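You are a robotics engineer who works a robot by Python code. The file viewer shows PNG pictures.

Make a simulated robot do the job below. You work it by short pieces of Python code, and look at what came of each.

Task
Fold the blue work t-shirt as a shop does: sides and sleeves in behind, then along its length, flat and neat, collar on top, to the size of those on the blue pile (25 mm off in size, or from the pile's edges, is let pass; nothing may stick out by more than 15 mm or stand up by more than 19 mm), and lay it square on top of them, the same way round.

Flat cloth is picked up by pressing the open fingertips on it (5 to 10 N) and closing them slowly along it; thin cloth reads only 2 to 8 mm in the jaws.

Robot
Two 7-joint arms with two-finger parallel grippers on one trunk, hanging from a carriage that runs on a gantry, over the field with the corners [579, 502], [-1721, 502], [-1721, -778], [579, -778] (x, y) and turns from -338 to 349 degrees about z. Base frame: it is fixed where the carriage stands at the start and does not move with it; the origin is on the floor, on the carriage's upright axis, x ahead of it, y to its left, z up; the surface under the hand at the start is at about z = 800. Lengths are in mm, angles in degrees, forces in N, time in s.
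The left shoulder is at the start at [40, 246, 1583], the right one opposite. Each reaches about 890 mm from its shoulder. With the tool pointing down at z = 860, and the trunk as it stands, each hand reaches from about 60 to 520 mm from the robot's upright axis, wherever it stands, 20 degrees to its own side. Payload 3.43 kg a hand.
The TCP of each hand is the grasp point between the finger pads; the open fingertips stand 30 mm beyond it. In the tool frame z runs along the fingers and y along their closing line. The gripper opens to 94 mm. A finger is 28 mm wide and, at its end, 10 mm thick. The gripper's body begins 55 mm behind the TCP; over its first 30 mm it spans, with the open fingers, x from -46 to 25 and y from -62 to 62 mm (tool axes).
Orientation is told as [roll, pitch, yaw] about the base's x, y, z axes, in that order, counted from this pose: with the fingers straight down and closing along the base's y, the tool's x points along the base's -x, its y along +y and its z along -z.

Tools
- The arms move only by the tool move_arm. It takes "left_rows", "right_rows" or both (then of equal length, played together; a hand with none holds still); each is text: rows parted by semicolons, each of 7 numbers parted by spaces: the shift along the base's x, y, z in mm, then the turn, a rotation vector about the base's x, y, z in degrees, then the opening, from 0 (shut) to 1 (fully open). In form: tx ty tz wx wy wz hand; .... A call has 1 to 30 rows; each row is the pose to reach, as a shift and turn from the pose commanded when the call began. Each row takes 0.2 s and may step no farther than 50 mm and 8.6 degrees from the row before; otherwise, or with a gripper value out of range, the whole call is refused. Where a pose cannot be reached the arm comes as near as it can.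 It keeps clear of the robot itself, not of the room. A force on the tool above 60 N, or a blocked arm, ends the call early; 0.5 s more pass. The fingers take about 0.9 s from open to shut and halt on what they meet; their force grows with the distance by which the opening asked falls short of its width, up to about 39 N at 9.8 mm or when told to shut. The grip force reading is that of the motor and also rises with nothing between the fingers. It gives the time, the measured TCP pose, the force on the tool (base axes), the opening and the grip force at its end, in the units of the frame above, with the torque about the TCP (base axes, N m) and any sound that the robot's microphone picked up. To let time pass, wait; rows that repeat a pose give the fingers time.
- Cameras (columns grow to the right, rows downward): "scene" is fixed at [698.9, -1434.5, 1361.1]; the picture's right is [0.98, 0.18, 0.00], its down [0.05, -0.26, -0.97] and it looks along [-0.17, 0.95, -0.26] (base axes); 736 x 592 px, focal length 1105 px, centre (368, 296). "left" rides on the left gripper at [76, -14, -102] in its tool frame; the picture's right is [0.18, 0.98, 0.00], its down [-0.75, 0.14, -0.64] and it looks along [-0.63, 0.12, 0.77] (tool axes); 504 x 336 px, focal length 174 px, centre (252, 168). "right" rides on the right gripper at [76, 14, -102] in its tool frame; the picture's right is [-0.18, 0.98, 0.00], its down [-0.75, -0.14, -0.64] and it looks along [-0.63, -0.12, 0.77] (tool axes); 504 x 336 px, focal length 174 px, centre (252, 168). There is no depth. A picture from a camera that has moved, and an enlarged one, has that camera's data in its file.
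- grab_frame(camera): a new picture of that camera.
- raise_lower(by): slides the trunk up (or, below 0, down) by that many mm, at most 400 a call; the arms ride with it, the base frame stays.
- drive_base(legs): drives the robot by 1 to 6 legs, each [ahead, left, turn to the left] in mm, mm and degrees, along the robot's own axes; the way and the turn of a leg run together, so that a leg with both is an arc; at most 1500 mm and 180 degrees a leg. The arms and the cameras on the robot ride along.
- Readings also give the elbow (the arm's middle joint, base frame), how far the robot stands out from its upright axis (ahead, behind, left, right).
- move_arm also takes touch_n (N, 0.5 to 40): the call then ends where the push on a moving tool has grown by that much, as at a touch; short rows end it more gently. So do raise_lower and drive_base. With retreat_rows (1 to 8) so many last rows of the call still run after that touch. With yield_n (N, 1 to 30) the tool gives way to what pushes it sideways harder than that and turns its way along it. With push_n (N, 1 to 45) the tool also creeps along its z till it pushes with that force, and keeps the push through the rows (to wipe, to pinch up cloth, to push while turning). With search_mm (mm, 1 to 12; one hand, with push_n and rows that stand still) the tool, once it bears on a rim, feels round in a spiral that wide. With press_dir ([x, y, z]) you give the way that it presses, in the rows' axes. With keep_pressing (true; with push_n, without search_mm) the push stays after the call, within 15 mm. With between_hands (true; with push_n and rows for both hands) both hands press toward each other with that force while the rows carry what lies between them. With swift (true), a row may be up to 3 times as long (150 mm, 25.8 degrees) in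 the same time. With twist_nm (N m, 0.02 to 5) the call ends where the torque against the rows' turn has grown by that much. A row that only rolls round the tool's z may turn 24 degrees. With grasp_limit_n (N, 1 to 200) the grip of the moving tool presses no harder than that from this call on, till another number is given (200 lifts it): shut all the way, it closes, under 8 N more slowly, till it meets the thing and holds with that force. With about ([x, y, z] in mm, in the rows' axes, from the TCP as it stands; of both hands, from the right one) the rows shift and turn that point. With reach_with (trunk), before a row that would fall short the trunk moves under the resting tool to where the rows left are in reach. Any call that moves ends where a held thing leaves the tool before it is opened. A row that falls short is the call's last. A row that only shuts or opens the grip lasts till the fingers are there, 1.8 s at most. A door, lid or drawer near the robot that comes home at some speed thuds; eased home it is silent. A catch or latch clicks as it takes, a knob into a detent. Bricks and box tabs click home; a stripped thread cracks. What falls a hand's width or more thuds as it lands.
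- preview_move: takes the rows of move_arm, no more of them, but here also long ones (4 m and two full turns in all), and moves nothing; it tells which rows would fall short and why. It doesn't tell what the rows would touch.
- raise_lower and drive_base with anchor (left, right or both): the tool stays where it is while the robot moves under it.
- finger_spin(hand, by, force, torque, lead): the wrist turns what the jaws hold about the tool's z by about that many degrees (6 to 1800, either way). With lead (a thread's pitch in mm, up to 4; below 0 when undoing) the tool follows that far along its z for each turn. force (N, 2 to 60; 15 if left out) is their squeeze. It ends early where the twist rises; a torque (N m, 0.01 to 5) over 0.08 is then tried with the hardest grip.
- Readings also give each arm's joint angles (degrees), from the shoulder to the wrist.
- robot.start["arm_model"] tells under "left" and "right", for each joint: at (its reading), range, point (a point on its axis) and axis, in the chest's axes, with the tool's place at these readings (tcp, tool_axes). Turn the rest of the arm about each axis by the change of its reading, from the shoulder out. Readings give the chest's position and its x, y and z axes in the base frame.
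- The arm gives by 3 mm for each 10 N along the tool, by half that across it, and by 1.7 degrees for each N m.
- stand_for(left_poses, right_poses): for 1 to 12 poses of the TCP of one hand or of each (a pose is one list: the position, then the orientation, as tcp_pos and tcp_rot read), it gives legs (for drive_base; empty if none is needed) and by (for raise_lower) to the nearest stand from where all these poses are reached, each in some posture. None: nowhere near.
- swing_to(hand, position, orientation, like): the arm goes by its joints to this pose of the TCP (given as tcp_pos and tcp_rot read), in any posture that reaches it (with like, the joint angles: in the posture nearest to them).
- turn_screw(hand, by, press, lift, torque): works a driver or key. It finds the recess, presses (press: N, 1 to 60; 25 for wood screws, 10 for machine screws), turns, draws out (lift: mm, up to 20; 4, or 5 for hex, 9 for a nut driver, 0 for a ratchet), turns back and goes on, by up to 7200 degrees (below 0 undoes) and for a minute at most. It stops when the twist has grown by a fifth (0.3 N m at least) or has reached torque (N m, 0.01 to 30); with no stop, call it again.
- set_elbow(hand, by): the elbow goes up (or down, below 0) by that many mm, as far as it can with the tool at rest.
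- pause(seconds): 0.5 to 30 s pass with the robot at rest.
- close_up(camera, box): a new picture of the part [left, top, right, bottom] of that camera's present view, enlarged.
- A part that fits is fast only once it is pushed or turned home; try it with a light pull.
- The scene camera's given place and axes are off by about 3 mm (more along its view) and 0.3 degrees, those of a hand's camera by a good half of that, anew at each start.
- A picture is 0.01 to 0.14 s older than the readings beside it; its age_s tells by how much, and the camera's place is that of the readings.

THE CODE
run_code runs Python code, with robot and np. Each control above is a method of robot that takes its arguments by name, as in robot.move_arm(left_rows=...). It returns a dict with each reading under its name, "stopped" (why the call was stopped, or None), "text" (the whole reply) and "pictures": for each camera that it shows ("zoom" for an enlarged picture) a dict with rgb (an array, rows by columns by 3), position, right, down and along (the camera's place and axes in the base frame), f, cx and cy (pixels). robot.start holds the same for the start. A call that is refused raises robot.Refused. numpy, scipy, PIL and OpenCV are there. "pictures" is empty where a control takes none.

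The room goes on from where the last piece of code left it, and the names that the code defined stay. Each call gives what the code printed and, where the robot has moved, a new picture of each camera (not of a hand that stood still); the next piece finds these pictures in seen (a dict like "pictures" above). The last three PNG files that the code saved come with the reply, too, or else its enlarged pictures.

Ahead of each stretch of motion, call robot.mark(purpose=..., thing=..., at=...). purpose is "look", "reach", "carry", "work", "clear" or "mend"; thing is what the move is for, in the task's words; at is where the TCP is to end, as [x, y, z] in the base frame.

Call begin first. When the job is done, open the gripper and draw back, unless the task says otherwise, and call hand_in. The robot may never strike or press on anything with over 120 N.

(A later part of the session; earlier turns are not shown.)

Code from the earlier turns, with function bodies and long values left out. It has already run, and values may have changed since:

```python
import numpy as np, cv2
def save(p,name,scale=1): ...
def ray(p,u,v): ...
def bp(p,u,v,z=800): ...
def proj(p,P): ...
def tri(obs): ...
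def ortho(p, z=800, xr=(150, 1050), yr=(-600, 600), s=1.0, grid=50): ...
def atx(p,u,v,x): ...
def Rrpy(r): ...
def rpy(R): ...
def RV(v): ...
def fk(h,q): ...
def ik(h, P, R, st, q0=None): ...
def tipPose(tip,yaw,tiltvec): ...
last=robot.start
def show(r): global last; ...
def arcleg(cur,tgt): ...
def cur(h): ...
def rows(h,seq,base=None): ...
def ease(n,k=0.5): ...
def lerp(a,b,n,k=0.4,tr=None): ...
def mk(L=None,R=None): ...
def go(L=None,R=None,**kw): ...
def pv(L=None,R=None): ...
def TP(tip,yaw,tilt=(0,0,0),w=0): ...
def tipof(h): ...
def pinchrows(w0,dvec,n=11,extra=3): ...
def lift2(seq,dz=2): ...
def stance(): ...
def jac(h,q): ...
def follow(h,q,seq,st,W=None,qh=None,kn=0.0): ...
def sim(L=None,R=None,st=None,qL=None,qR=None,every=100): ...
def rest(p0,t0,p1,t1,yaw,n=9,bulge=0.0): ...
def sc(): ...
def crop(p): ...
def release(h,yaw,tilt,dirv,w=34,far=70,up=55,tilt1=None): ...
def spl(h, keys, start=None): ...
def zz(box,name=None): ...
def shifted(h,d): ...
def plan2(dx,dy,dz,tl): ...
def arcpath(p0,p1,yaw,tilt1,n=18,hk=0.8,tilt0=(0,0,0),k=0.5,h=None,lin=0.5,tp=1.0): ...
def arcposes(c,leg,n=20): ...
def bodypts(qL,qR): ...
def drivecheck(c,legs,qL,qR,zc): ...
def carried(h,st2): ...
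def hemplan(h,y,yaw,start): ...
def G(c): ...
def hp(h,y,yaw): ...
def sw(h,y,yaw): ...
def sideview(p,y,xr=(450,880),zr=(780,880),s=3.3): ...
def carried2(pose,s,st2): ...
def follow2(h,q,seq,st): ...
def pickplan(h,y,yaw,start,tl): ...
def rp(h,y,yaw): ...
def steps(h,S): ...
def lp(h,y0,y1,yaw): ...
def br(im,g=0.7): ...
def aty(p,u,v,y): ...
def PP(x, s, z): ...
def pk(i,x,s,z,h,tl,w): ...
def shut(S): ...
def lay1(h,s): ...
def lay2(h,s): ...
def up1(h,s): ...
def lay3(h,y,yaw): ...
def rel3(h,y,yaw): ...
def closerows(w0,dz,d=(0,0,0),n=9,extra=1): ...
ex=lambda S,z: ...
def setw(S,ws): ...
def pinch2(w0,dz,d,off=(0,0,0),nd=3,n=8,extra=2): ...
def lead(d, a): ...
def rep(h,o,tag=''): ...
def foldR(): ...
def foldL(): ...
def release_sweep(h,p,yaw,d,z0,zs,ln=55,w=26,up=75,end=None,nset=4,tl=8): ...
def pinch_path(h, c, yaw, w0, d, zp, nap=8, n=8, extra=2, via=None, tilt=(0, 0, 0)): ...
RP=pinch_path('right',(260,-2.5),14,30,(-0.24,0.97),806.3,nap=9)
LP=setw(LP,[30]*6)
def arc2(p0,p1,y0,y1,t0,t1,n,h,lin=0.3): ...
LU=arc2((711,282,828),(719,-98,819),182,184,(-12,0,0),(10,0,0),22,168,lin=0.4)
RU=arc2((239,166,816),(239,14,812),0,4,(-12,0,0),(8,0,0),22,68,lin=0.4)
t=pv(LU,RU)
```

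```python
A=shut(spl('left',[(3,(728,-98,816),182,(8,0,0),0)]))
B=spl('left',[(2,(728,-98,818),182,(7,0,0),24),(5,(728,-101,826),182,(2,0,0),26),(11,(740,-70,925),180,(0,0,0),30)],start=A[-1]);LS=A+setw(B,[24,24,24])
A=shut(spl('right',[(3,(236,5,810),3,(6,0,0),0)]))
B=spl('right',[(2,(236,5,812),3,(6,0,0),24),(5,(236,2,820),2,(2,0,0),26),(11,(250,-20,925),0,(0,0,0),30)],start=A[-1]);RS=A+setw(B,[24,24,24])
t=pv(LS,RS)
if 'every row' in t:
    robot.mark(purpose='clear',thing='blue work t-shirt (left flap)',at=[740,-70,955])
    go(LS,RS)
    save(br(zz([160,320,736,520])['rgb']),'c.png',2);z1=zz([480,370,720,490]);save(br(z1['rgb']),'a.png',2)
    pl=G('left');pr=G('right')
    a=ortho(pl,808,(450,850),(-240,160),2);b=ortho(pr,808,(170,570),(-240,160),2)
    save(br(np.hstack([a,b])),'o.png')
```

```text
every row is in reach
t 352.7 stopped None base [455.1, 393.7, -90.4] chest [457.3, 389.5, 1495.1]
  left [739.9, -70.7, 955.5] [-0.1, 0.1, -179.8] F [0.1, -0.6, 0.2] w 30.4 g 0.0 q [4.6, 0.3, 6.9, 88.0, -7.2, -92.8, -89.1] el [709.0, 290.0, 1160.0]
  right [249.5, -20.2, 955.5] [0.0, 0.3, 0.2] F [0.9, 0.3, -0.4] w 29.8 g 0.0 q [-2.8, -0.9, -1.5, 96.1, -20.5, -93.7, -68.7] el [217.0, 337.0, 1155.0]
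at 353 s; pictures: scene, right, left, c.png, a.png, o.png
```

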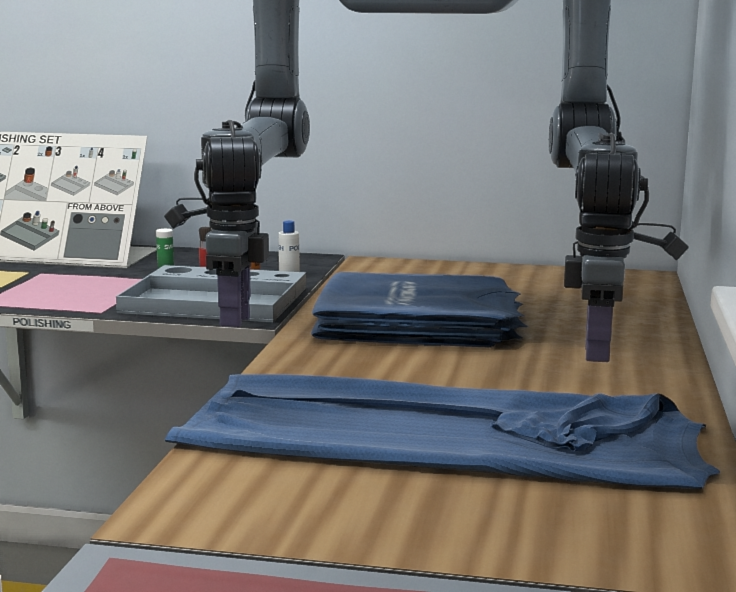

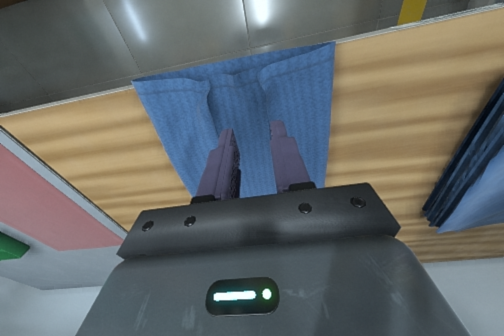

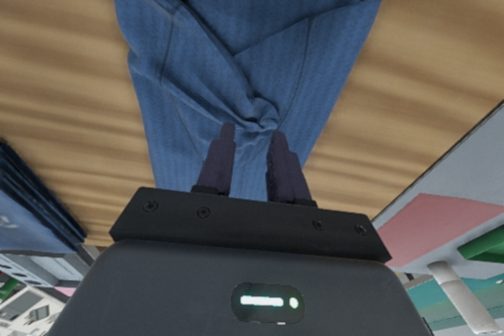

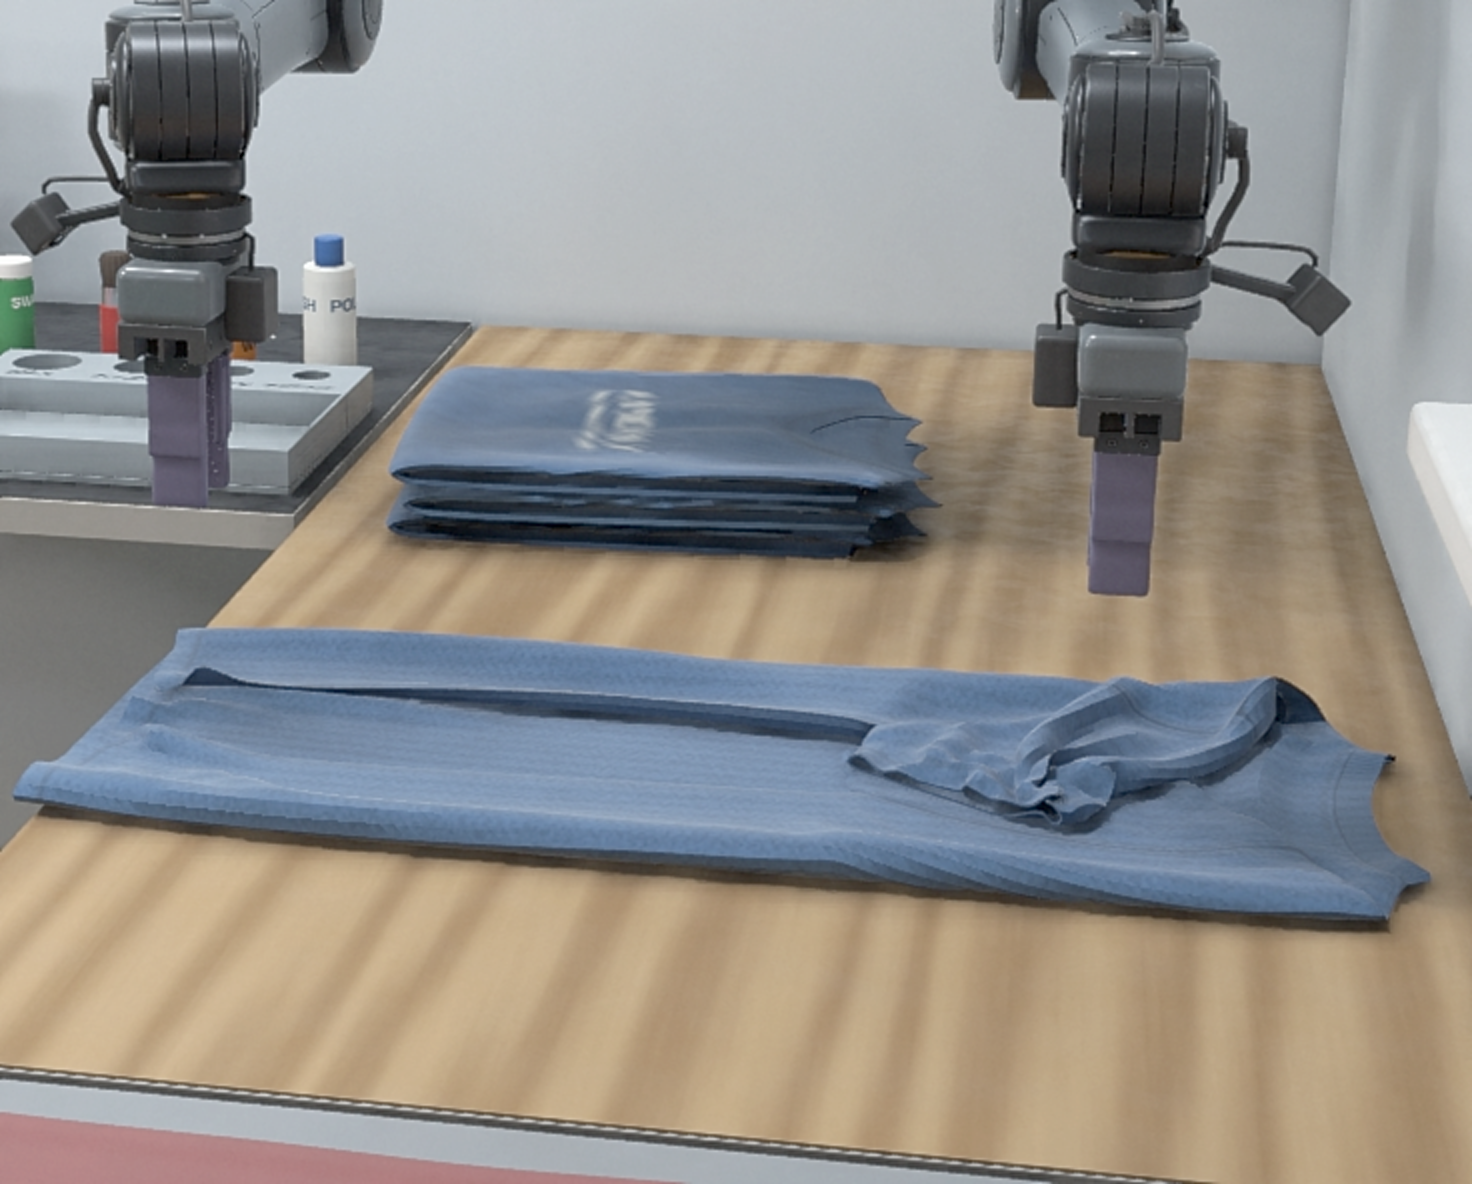

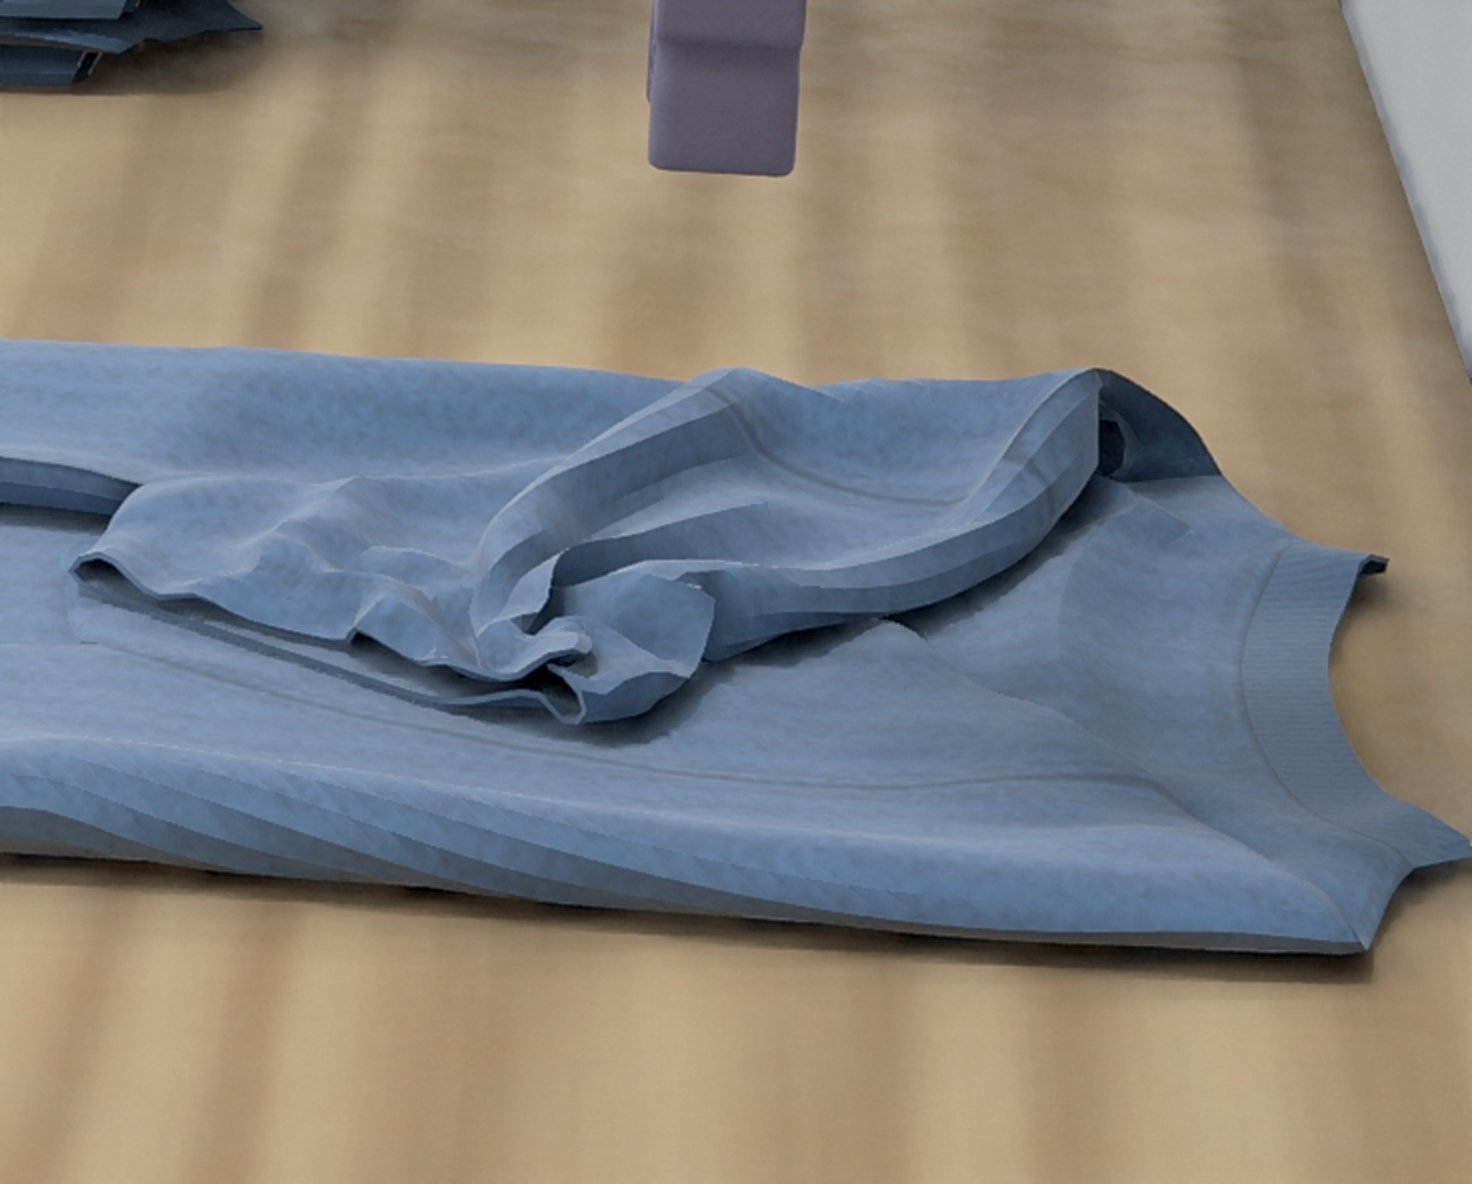

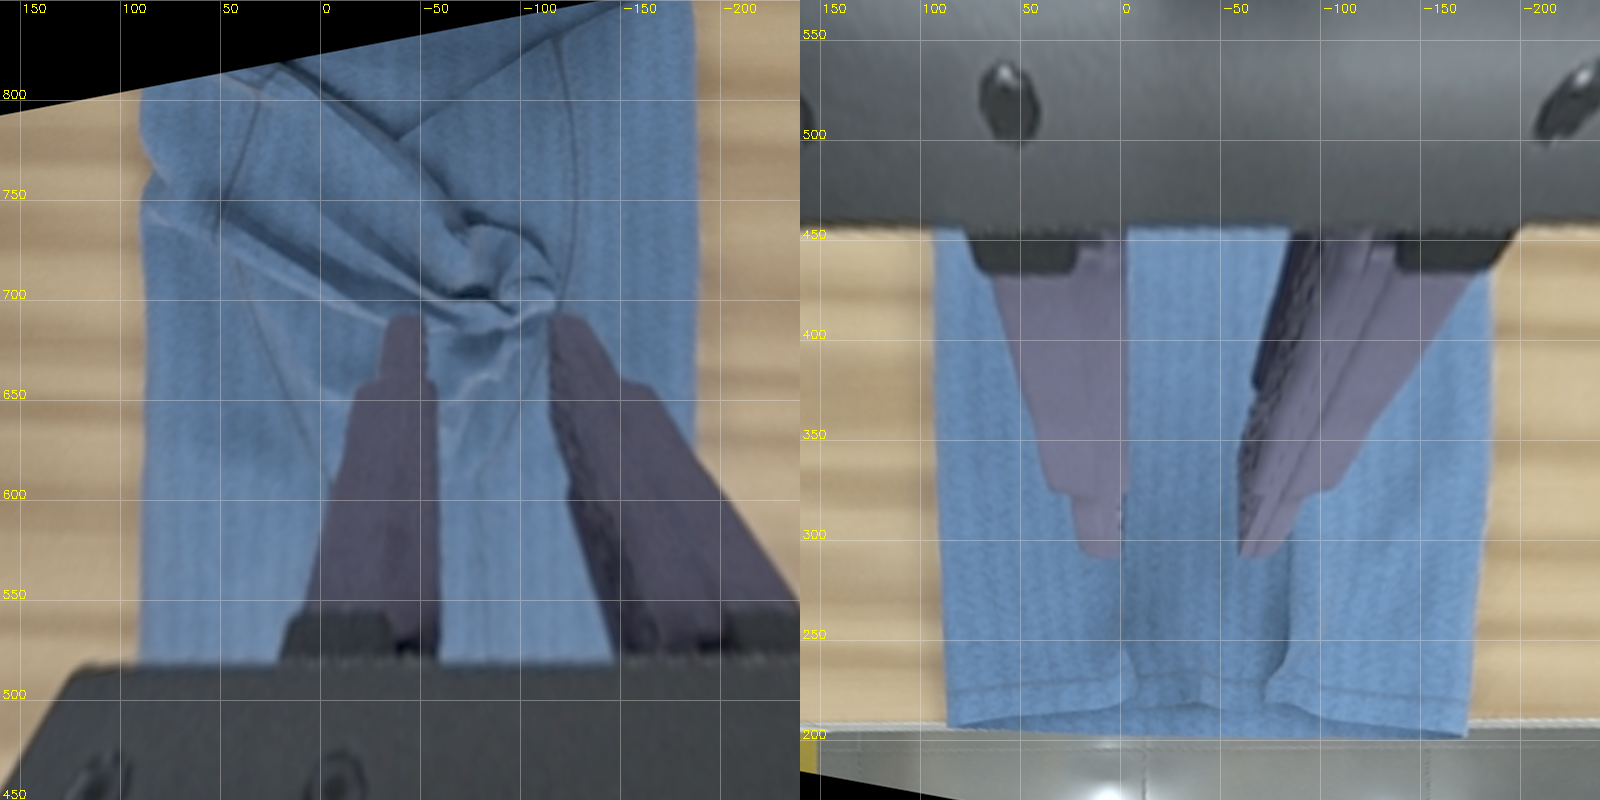

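```python
c=last['robot x, y, heading']
for bx in (-130,-190):
    leg=arcleg(c,[bx,-42,0]);print(leg);drivecheck(c,[leg],last['left_joint angles'],last['right_joint angles'],stance()[3])
    st=[bx,-42,0,1495]
    for h,y,yaw in (('left',42,-90),('right',-125,90)):
        c0=carried(h,st);S=lerp(c0,TP((232,y,805),yaw),14)
        S+=spl(h,[(7,(165,y,930),yaw,(0,-15,0),0),(14,(115,y,1060),yaw,(0,-22,0),0)],start=S[-1])
        o=follow2(h,last[h+'_joint angles'],S,st);q=rep(h,o,'lift')
        st2=[bx+215,-42,0,1495];s0=(S[-1][0]+[215,0,0],S[-1][1],0)
        S2=spl(h,[(7,(460,y,1000),yaw,(0,-5,0),0),(16,(555,y,825),yaw,(0,15,0),0)],start=s0)
        rep(h,follow2(h,q,S2,st2),'lay')
```

```text
[-114.64875798983633, -802.9064364806048, 90.4]
base x -130.0 455.0 y -42.0 399.0
   left_elbow max x [ 706.  294. 1160.] max y 408.0 end [ -32.  210. 1160.]
   left_wrist max x [ 737.  -67. 1145.] max y 247.0 end [ 328.  243. 1145.]
   left_tip max x [738. -66. 925.] max y 247.0 end [328. 244. 925.]
   left_cam max x [ 832.  -66. 1057.] max y 341.0 end [ 327.  339. 1057.]
   right_elbow max x [ 215.  341. 1155.] max y 341.0 end [ -75. -282. 1155.]
   right_wrist max x [ 281. -245. 1145.] max y -16.0 end [ 281. -245. 1145.]
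   right_tip max x [ 281. -247.  925.] max y -16.0 end [ 281. -247.  925.]
   right_cam max x [ 282. -341. 1058.] max y -16.0 end [ 282. -341. 1058.]
   lift left err 0.0 marg [55. 22. 47.  6. 49. 17. 84.] elbow max x 54 max y 398 min x -128 min z 1155 wrist max x 324 end q [  32.   40. -100.  138.   25.  -98.  -17.]
   lay left err 0.0 marg [73.  7. 57.  9. 34. 11. 66.] elbow max x 323 max y 391 min x 185 min z 1162 wrist max x 612 end q [ 32. -16.  -6.  28.  25. -75. -99.]
   lift right err 0.0 marg [ 58.  23.  62.   6.  64.  17. 104.] elbow max x 6 max y -284 min x -116 min z 1155 wrist max x 279 end q [ 20.  41. -85. 138.   8. -98. -12.]
   lay right err 0.0 marg [66. 10. 72.  8. 56. 13. 82.] elbow max x 314 max y -205 min x 147 min z 1158 wrist max x 612 end q [ 30. -13.  -9.  32.  14. -78. -88.]
[-161.65278646622937, -850.239765794691, 90.4]
base x -190.0 455.0 y -42.0 404.0
   left_elbow max x [ 706.  294. 1160.] max y 421.0 end [ -92.  210. 1160.]
   left_wrist max x [ 737.  -67. 1145.] max y 251.0 end [ 268.  243. 1145.]
   left_tip max x [738. -66. 925.] max y 252.0 end [268. 244. 925.]
   left_cam max x [ 832.  -66. 1057.] max y 345.0 end [ 267.  339. 1057.]
   right_elbow max x [ 215.  341. 1155.] max y 341.0 end [-135. -282. 1155.]
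   right_wrist max x [ 249.  -16. 1145.] max y -16.0 end [ 221. -245. 1145.]
   right_tip max x [248. -16. 925.] max y -16.0 end [ 221. -247.  925.]
   right_cam max x [ 222. -341. 1058.] max y -16.0 end [ 222. -341. 1058.]
   lift left err 0.0 marg [60. 18. 73. 11. 57. 19. 84.] elbow max x -67 max y 382 min x -163 min z 1155 wrist max x 267 end q [ 15.  37. -74. 133.  24. -96. -37.]
   lay left err 705.3 marg [71. 10. 64.  2.  2.  2.  2.] elbow max x 318 max y 396 min x 112 min z 1162 wrist max x 596 end q [  9.  39. -83.   4. -82. 113. 170.]
   lift right err 0.0 marg [ 61.  22.  86.  11.  64.  19. 104.] elbow max x -69 max y -268 min x -153 min z 1155 wrist max x 232 end q [  6.  34. -61. 133.   6. -96. -29.]
   lay right err 447.1 marg [65.  2.  2.  2. 60.  2. 93.] elbow max x 312 max y -150 min x 83 min z 1158 wrist max x 595 end q [  25.  -21. -145.    4.   24. -113.  -51.]
at 353 s; pictures: none, as the robot has not moved
```

```python
c=last['robot x, y, heading'];bx=-235
leg=arcleg(c,[bx,-42,0]);print(leg);drivecheck(c,[leg],last['left_joint angles'],last['right_joint angles'],stance()[3])
st=[bx,-42,0,1495]
for h,y,yaw in (('left',42,-90),('right',-125,90)):
    c0=carried(h,st);S=lerp(c0,TP((232,y,805),yaw),14)
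    S+=spl(h,[(7,(140,y,880),yaw,(0,-8,0),0),(14,(35,y,980),yaw,(0,-10,0),0)],start=S[-1])
    o=follow2(h,last[h+'_joint angles'],S,st);q=rep(h,o,'lift')
    st2=[bx+390,-42,0,1495];s0=(S[-1][0]+[390,0,0],S[-1][1],0)
    S2=spl(h,[(7,(510,y,930),yaw,(0,3,0),0),(14,(555,y,825),yaw,(0,15,0),0)],start=s0)
    rep(h,follow2(h,q,S2,st2),'lay')
robot.mark(purpose='reach',thing='blue work t-shirt (hem)',at=[232,42,850])
show(robot.drive_base(legs=[leg]))
pl=G('left');pr=G('right')
a=ortho(pl,806,(150,500),(-220,200),2);b=ortho(pr,806,(150,500),(-300,120),2)
save(br(np.hstack([a,b])),'o.png')
```

```text
[-196.90580782352424, -885.7397627802557, 90.4]
base x -235.0 455.0 y -42.0 408.0
   left_elbow max x [ 706.  294. 1160.] max y 430.0 end [-137.  210. 1160.]
   left_wrist max x [ 737.  -67. 1145.] max y 256.0 end [ 223.  243. 1145.]
   left_tip max x [738. -66. 925.] max y 257.0 end [223. 244. 925.]
   left_cam max x [ 832.  -66. 1057.] max y 349.0 end [ 222.  339. 1057.]
   right_elbow max x [ 215.  341. 1155.] max y 341.0 end [-180. -282. 1155.]
   right_wrist max x [ 249.  -16. 1145.] max y -16.0 end [ 176. -245. 1145.]
   right_tip max x [248. -16. 925.] max y -16.0 end [ 176. -247.  925.]
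   right_cam max x [ 177. -341. 1058.] max y -16.0 end [ 177. -341. 1058.]
   lift left err 0.0 marg [57. 16. 92. 21. 61. 23. 84.] elbow max x -76 max y 332 min x -225 min z 1155 wrist max x 232 end q [ -6.  26. -55. 123.  23. -92. -54.]
   lay left err 0.0 marg [58. 14. 97. 24. 62. 18. 88.] elbow max x 293 max y 308 min x 169 min z 1155 wrist max x 612 end q [ 12.  -9. -16.  58.  13. -87. -84.]
   lift right err 0.0 marg [ 55.  19. 101.  21.  64.  22. 104.] elbow max x -68 max y -253 min x -234 min z 1155 wrist max x 232 end q [-11.  24. -46. 123.   2. -92. -41.]
   lay right err 0.0 marg [ 54.  15. 106.  24.  81.  18. 102.] elbow max x 294 max y -234 min x 150 min z 1155 wrist max x 612 end q [ 12.  -8. -15.  59.  -3. -87. -70.]
t 357.6 stopped None base [-224.9, -37.5, -0.6] chest [-229.7, -38.9, 1495.1]
  left [231.0, 242.5, 955.3] [-0.2, 0.1, -89.9] F [0.4, -0.7, 1.3] w 30.4 g 0.1 q [4.6, 0.4, 6.9, 88.0, -7.2, -92.8, -89.0] el [-129.0, 212.0, 1160.0]
  right [179.3, -247.5, 955.3] [0.0, 0.3, 90.1] F [-0.2, -1.3, -0.1] w 29.8 g 0.1 q [-2.8, -0.9, -1.5, 96.1, -20.5, -93.6, -68.7] el [-178.0, -280.0, 1155.0]
at 358 s; pictures: scene, right, left, o.png
```

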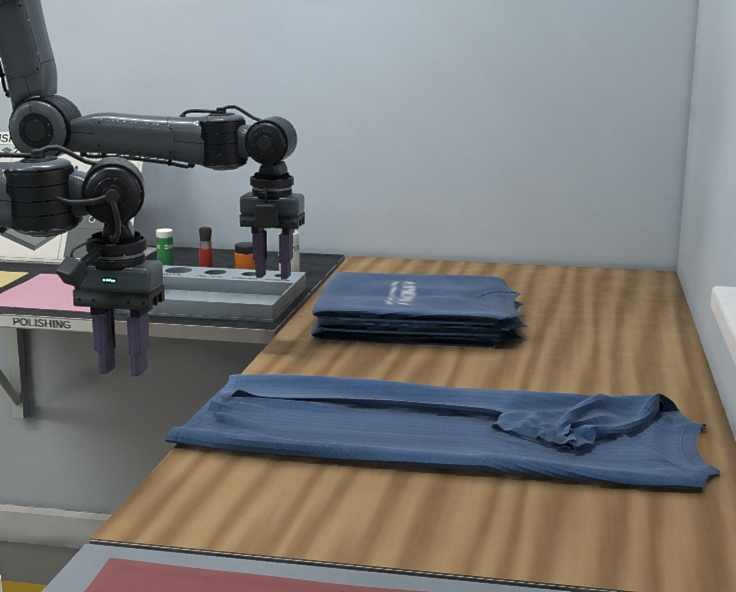

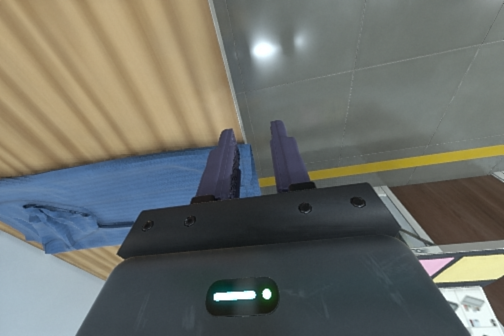

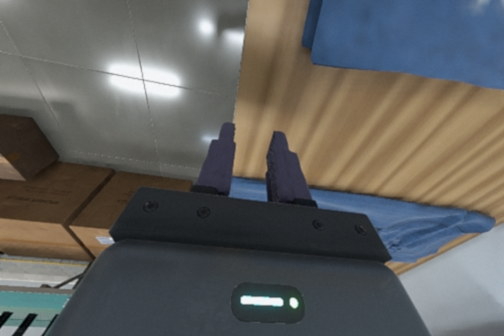

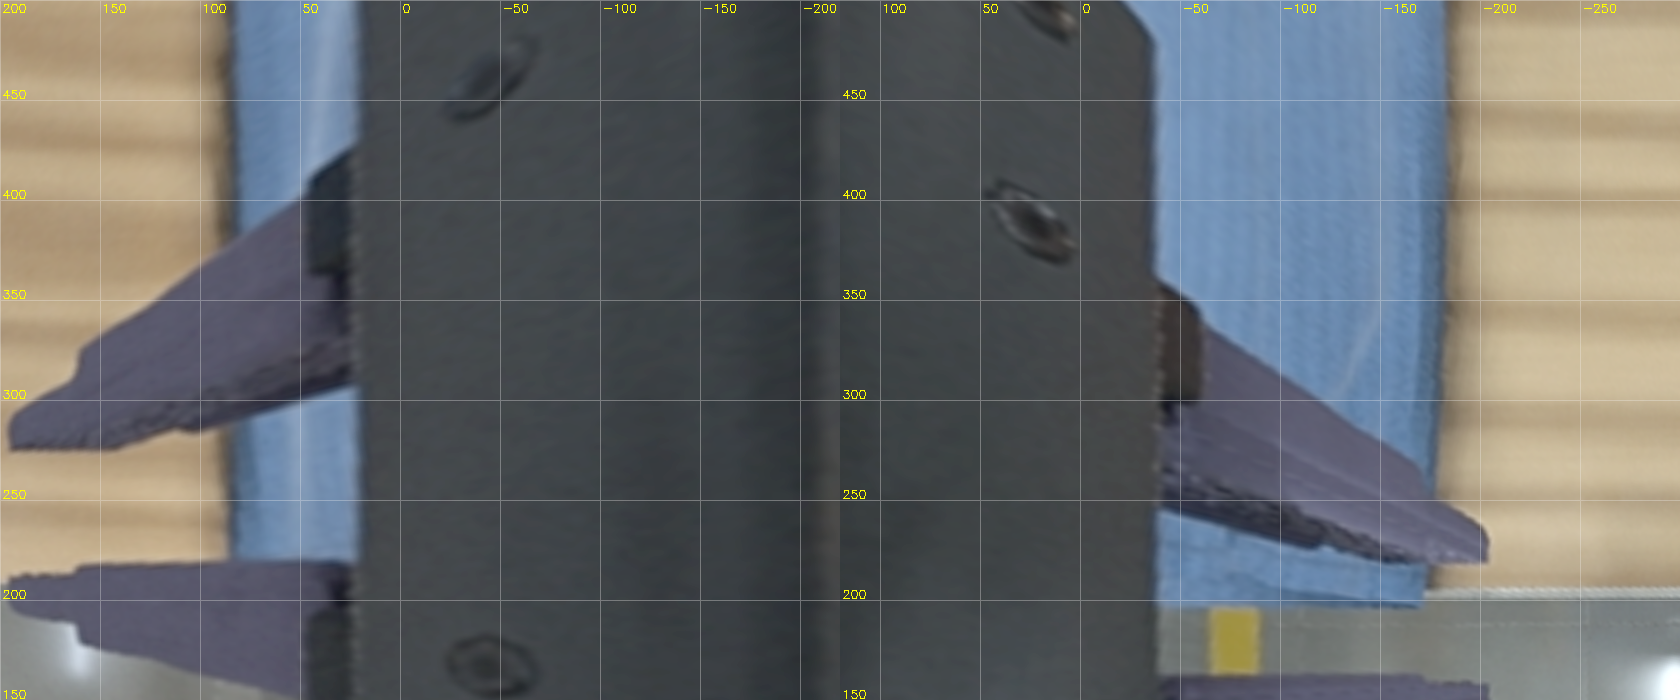

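```python
LA=spl('left',[(8,(230,62,875),-90,(0,0,0),32),(11,(231,42,830),-90,(0,0,0),32)])
RA=spl('right',[(8,(220,-135,870),90,(0,0,0),32),(11,(229,-125,830),90,(0,0,0),32)])
print(steps('left',LA),steps('right',RA));t=pv(LA,RA)
if 'every row' in t:
    go(LA,RA)
    a=robot.close_up(camera='right',box=[150,20,370,200])['pictures']['zoom'];b=robot.close_up(camera='left',box=[140,20,360,200])['pictures']['zoom']
    save(br(np.hstack([ortho(b,806,(170,300),(-30,120),5,grid=10),ortho(a,806,(170,300),(-200,-50),5,grid=10)])),'o.png')
```

```text
(np.float64(32.9), np.float64(0.0)) (np.float64(22.2), np.float64(0.0))
every row is in reach
t 360.3 stopped None base [-225.0, -37.8, -0.6] chest [-229.9, -39.0, 1495.2]
  left [230.2, 42.0, 860.1] [-0.2, 0.2, -89.9] F [0.8, 1.0, 3.4] w 30.4 g 0.0 q [12.5, -4.8, -20.5, 61.8, 0.3, -75.4, -68.6] el [-86.0, 166.9, 1173.0]
  right [228.9, -124.3, 860.0] [-0.1, -0.1, 90.0] F [-0.2, -0.9, 0.1] w 32.8 g 0.1 q [14.0, -2.4, -22.7, 61.1, -11.9, -74.5, -56.5] el [-82.0, -260.0, 1173.9]
at 360 s; pictures: scene, right, left, o.png
```

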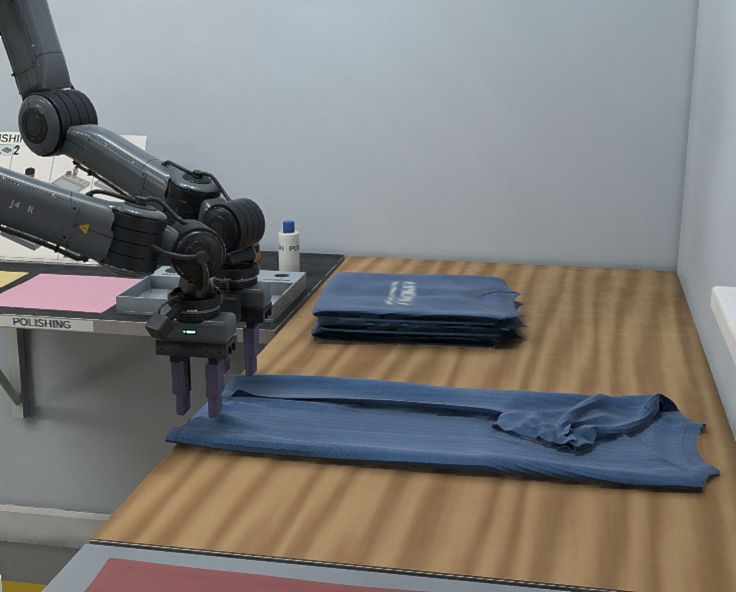

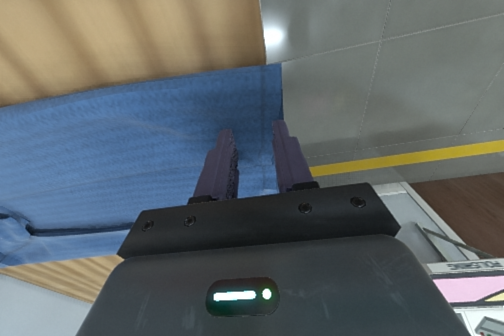

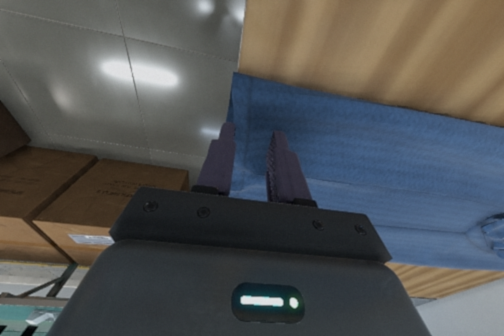

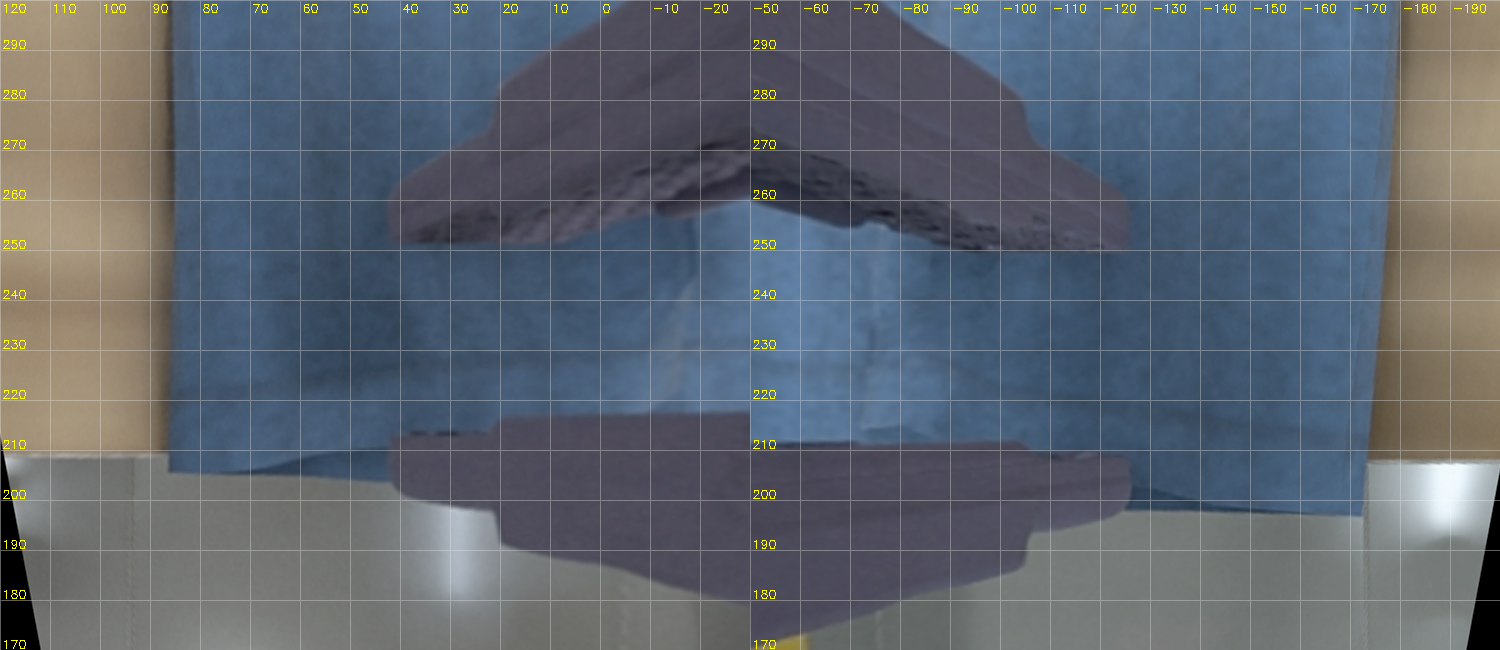

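```python
robot.mark(purpose='reach',thing='blue work t-shirt (hem)',at=[244,42,834])
r=show(robot.move_arm(left_rows=pinch2(30.4,-28.3,(1,0,0),(2,0,0)),right_rows=pinch2(32.8,-28,(1,0,0),(1.5,0,0)),grasp_limit_n=15))
a=robot.close_up(camera='right',box=[170,60,350,200])['pictures']['zoom']
b=robot.close_up(camera='left',box=[150,60,330,200])['pictures']['zoom']
save(br(np.hstack([b['rgb'],a['rgb']])),'a.png',1.6);save(br(zz([150,350,290,470])['rgb']),'c.png',1.3)
```

```text
t 363.5 stopped None base [-225.0, -37.8, -0.6] chest [-229.9, -39.1, 1495.2]
  left [245.9, 41.0, 834.4] [-0.2, 0.0, -90.0] F [-4.3, 1.5, 9.7] w 2.2 g 16.0 q [17.9, -6.3, -19.4, 49.8, -0.7, -68.9, -68.4] el [-57.0, 158.0, 1185.0]
  right [244.4, -124.5, 834.4] [0.3, -0.1, 90.0] F [-2.4, -0.5, 6.3] w 3.0 g 16.0 q [19.7, -4.1, -22.9, 48.5, -11.4, -68.1, -57.1] el [-51.0, -251.0, 1188.0]
at 364 s; pictures: scene, right, left, a.png, c.png
```

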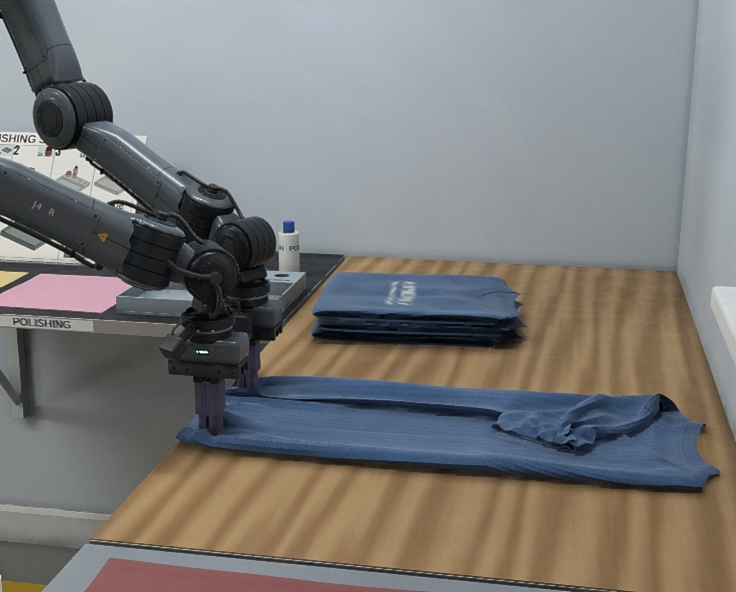

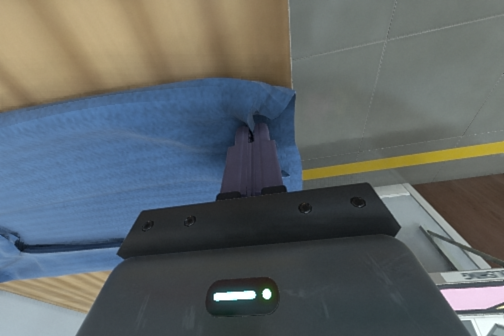

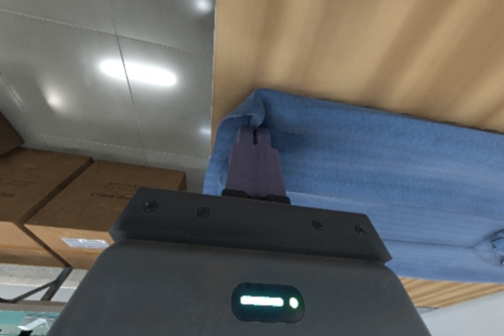

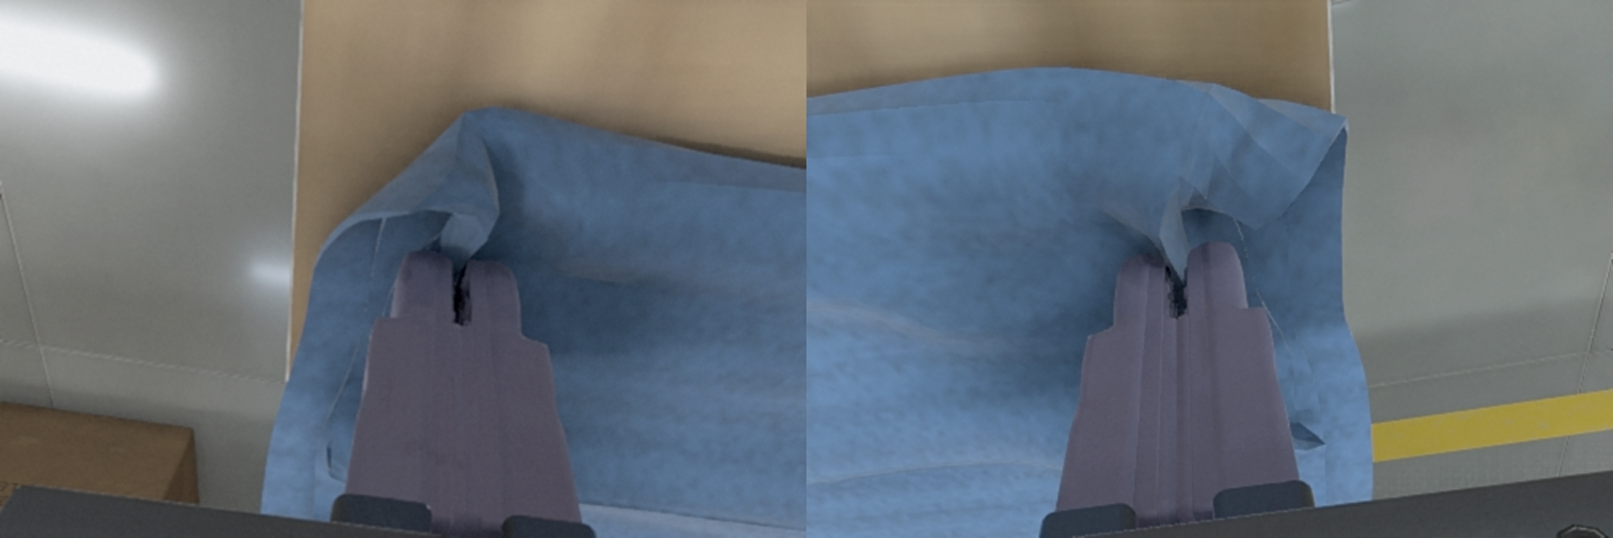

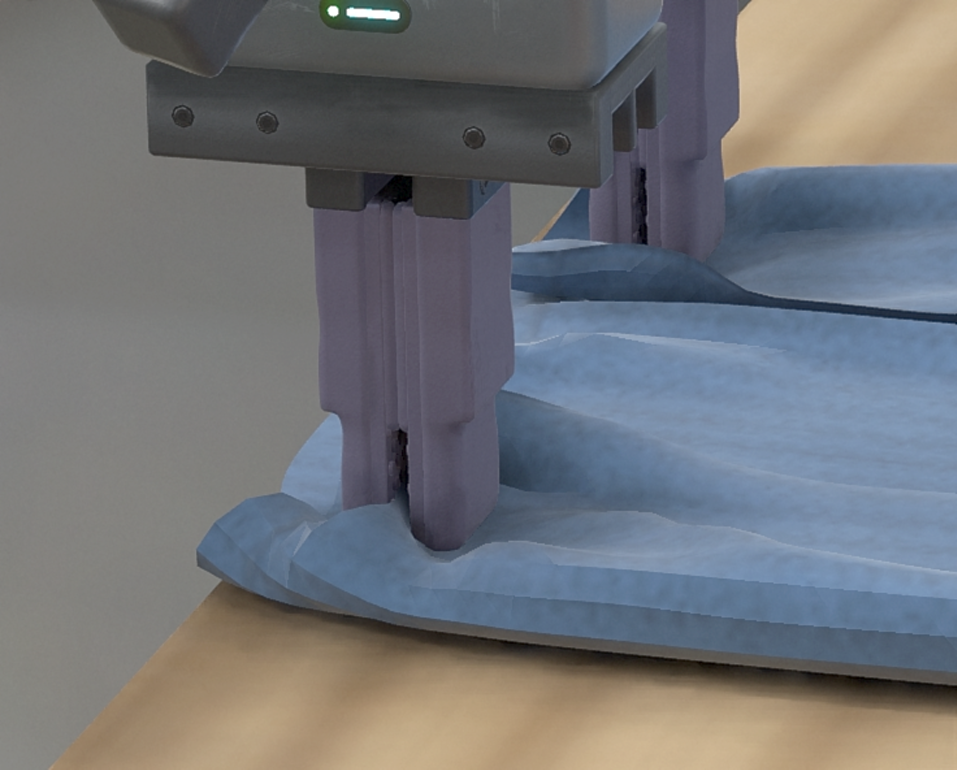

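```python
def openrows(w1,d,dz,n=6):
    out=[]
    for i in range(1,n+1):
        w=max(w1*i/n,8);s=(w-3)/2;v=np.array(d,float)*s+[0,0,dz*min(1,i/2)];out.append([*v,0,0,0,w/94])
    return out
def txt(rs): return '; '.join(' '.join('%.3f'%x for x in r) for r in rs)
def reset_rows(dx):
    o=openrows(32,(-1,0,0),5.5);e=np.array(o[-1])
    return txt(o+[e,e+[2,0,10,0,0,0,0],e+[dx*0.6,0,18,0,0,0,0],e+[dx,0,18,0,0,0,0]])
robot.mark(purpose='mend',thing='blue work t-shirt (hem)',at=[246,42,856])
r=show(robot.move_arm(left_rows=reset_rows(14),right_rows=reset_rows(10)))
a=robot.close_up(camera='right',box=[150,20,370,200])['pictures']['zoom'];b=robot.close_up(camera='left',box=[140,20,360,200])['pictures']['zoom']
save(br(np.hstack([ortho(b,806,(170,300),(-30,120),5,grid=10),ortho(a,806,(170,300),(-200,-50),5,grid=10)])),'o.png');save(br(zz([150,350,290,470])['rgb']),'c.png',1.3)
```

```text
t 366.0 stopped None base [-225.0, -37.8, -0.6] chest [-229.9, -39.1, 1495.1]
  left [243.9, 42.2, 855.1] [-0.1, -0.1, -89.9] F [-0.2, 0.0, 1.8] w 32.0 g 0.1 q [15.4, -5.4, -19.6, 57.1, -1.0, -73.4, -68.0] el [-70.0, 163.0, 1179.0]
  right [238.7, -124.9, 855.9] [0.1, -0.1, 90.0] F [-0.4, 0.3, 0.2] w 32.2 g 0.1 q [16.4, -2.9, -22.4, 57.2, -12.7, -73.1, -56.2] el [-69.0, -258.0, 1179.0]
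at 366 s; pictures: scene, right, left, o.png, c.png
```

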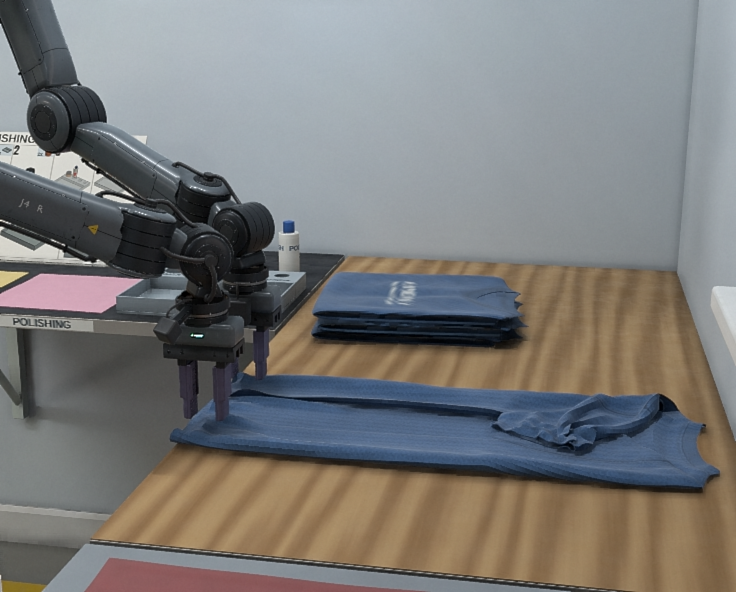

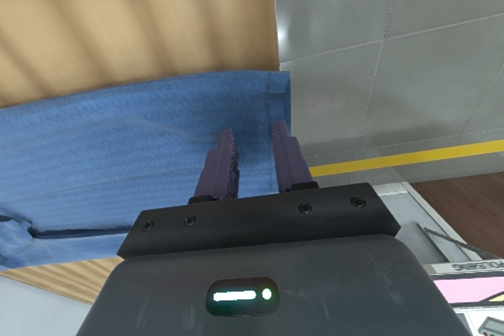

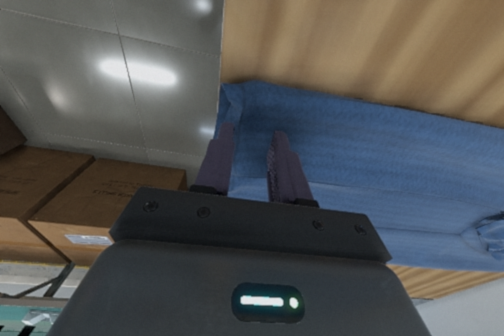

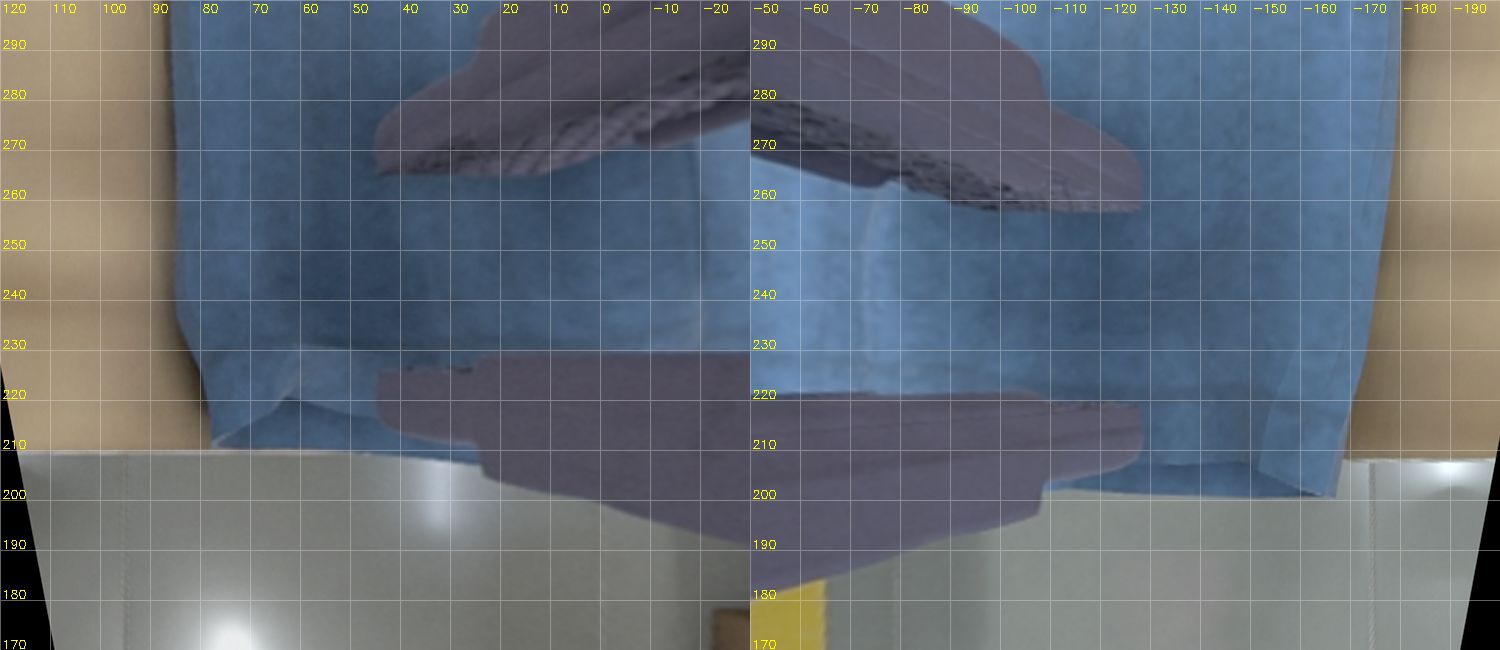

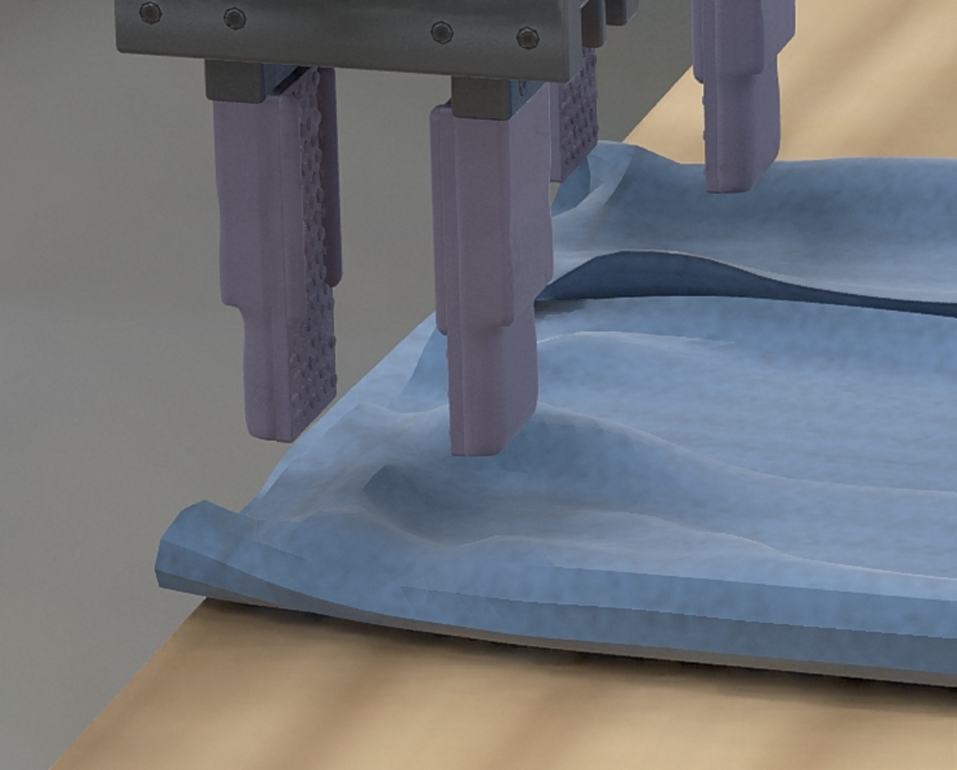

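```python
def tiltpinch(h,A,yaw,d,w0,dh,n=9,tmax=14,extra=2,pre=2):
    # A: face edge of the finger that stays still; d: unit xy from the moving finger towards it; the moving one is kept dh lower
    d=np.array([d[0],d[1],0.]);A=np.array(A,float);out=[]
    def pose(w,dz=0):
        th=np.degrees(np.arcsin(min(dh/max(w,1e-3),np.sin(np.radians(tmax)))));t=np.radians(th)
        c=A-(d*np.cos(t)+[0,0,np.sin(t)])*max(w,6)/2+[0,0,dz]
        return TP(c,yaw,lead(d[:2],th),w)
    out=lerp(cur(h),pose(w0,9),pre)+[pose(w0,2),pose(w0)]
    out+=[pose(w0*(1-i/n)) for i in range(1,n+1)]
    return out+[out[-1]]*extra
LP=tiltpinch('left',(256,42,802.3),-90,(1,0),32,3.0);RP=tiltpinch('right',(250,-125,802.6),90,(1,0),32,3.0)
print(steps('left',LP),steps('right',RP));t=pv(LP,RP)
if 'every row' in t:
    robot.mark(purpose='reach',thing='blue work t-shirt (hem)',at=[246,42,833])
    go(LP,RP,grasp_limit_n=15)
    a=robot.close_up(camera='right',box=[170,60,350,200])['pictures']['zoom']
    b=robot.close_up(camera='left',box=[150,60,330,200])['pictures']['zoom']
    save(br(np.hstack([b['rgb'],a['rgb']])),'a.png',1.6);save(br(zz([150,350,290,470])['rgb']),'c.png',1.3)
```

```text
(np.float64(8.4), np.float64(2.7)) (np.float64(8.8), np.float64(2.7))
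every row is in reach
t 369.7 stopped None base [-225.0, -37.8, -0.6] chest [-229.9, -39.0, 1494.8]
  left [246.5, 40.3, 834.3] [14.0, 0.0, -90.1] F [-5.4, 0.7, 12.0] w 3.6 g 17.7 q [10.4, -2.3, -27.0, 60.3, 7.3, -57.9, -68.9] el [-99.0, 178.0, 1167.0]
  right [240.1, -124.2, 834.0] [-14.2, 0.0, 90.0] F [-4.4, -0.8, 8.7] w 2.6 g 16.3 q [12.5, 2.9, -34.6, 61.3, -3.0, -58.2, -53.3] el [-93.0, -286.0, 1169.0]
at 370 s; pictures: scene, right, left, a.png, c.png
```

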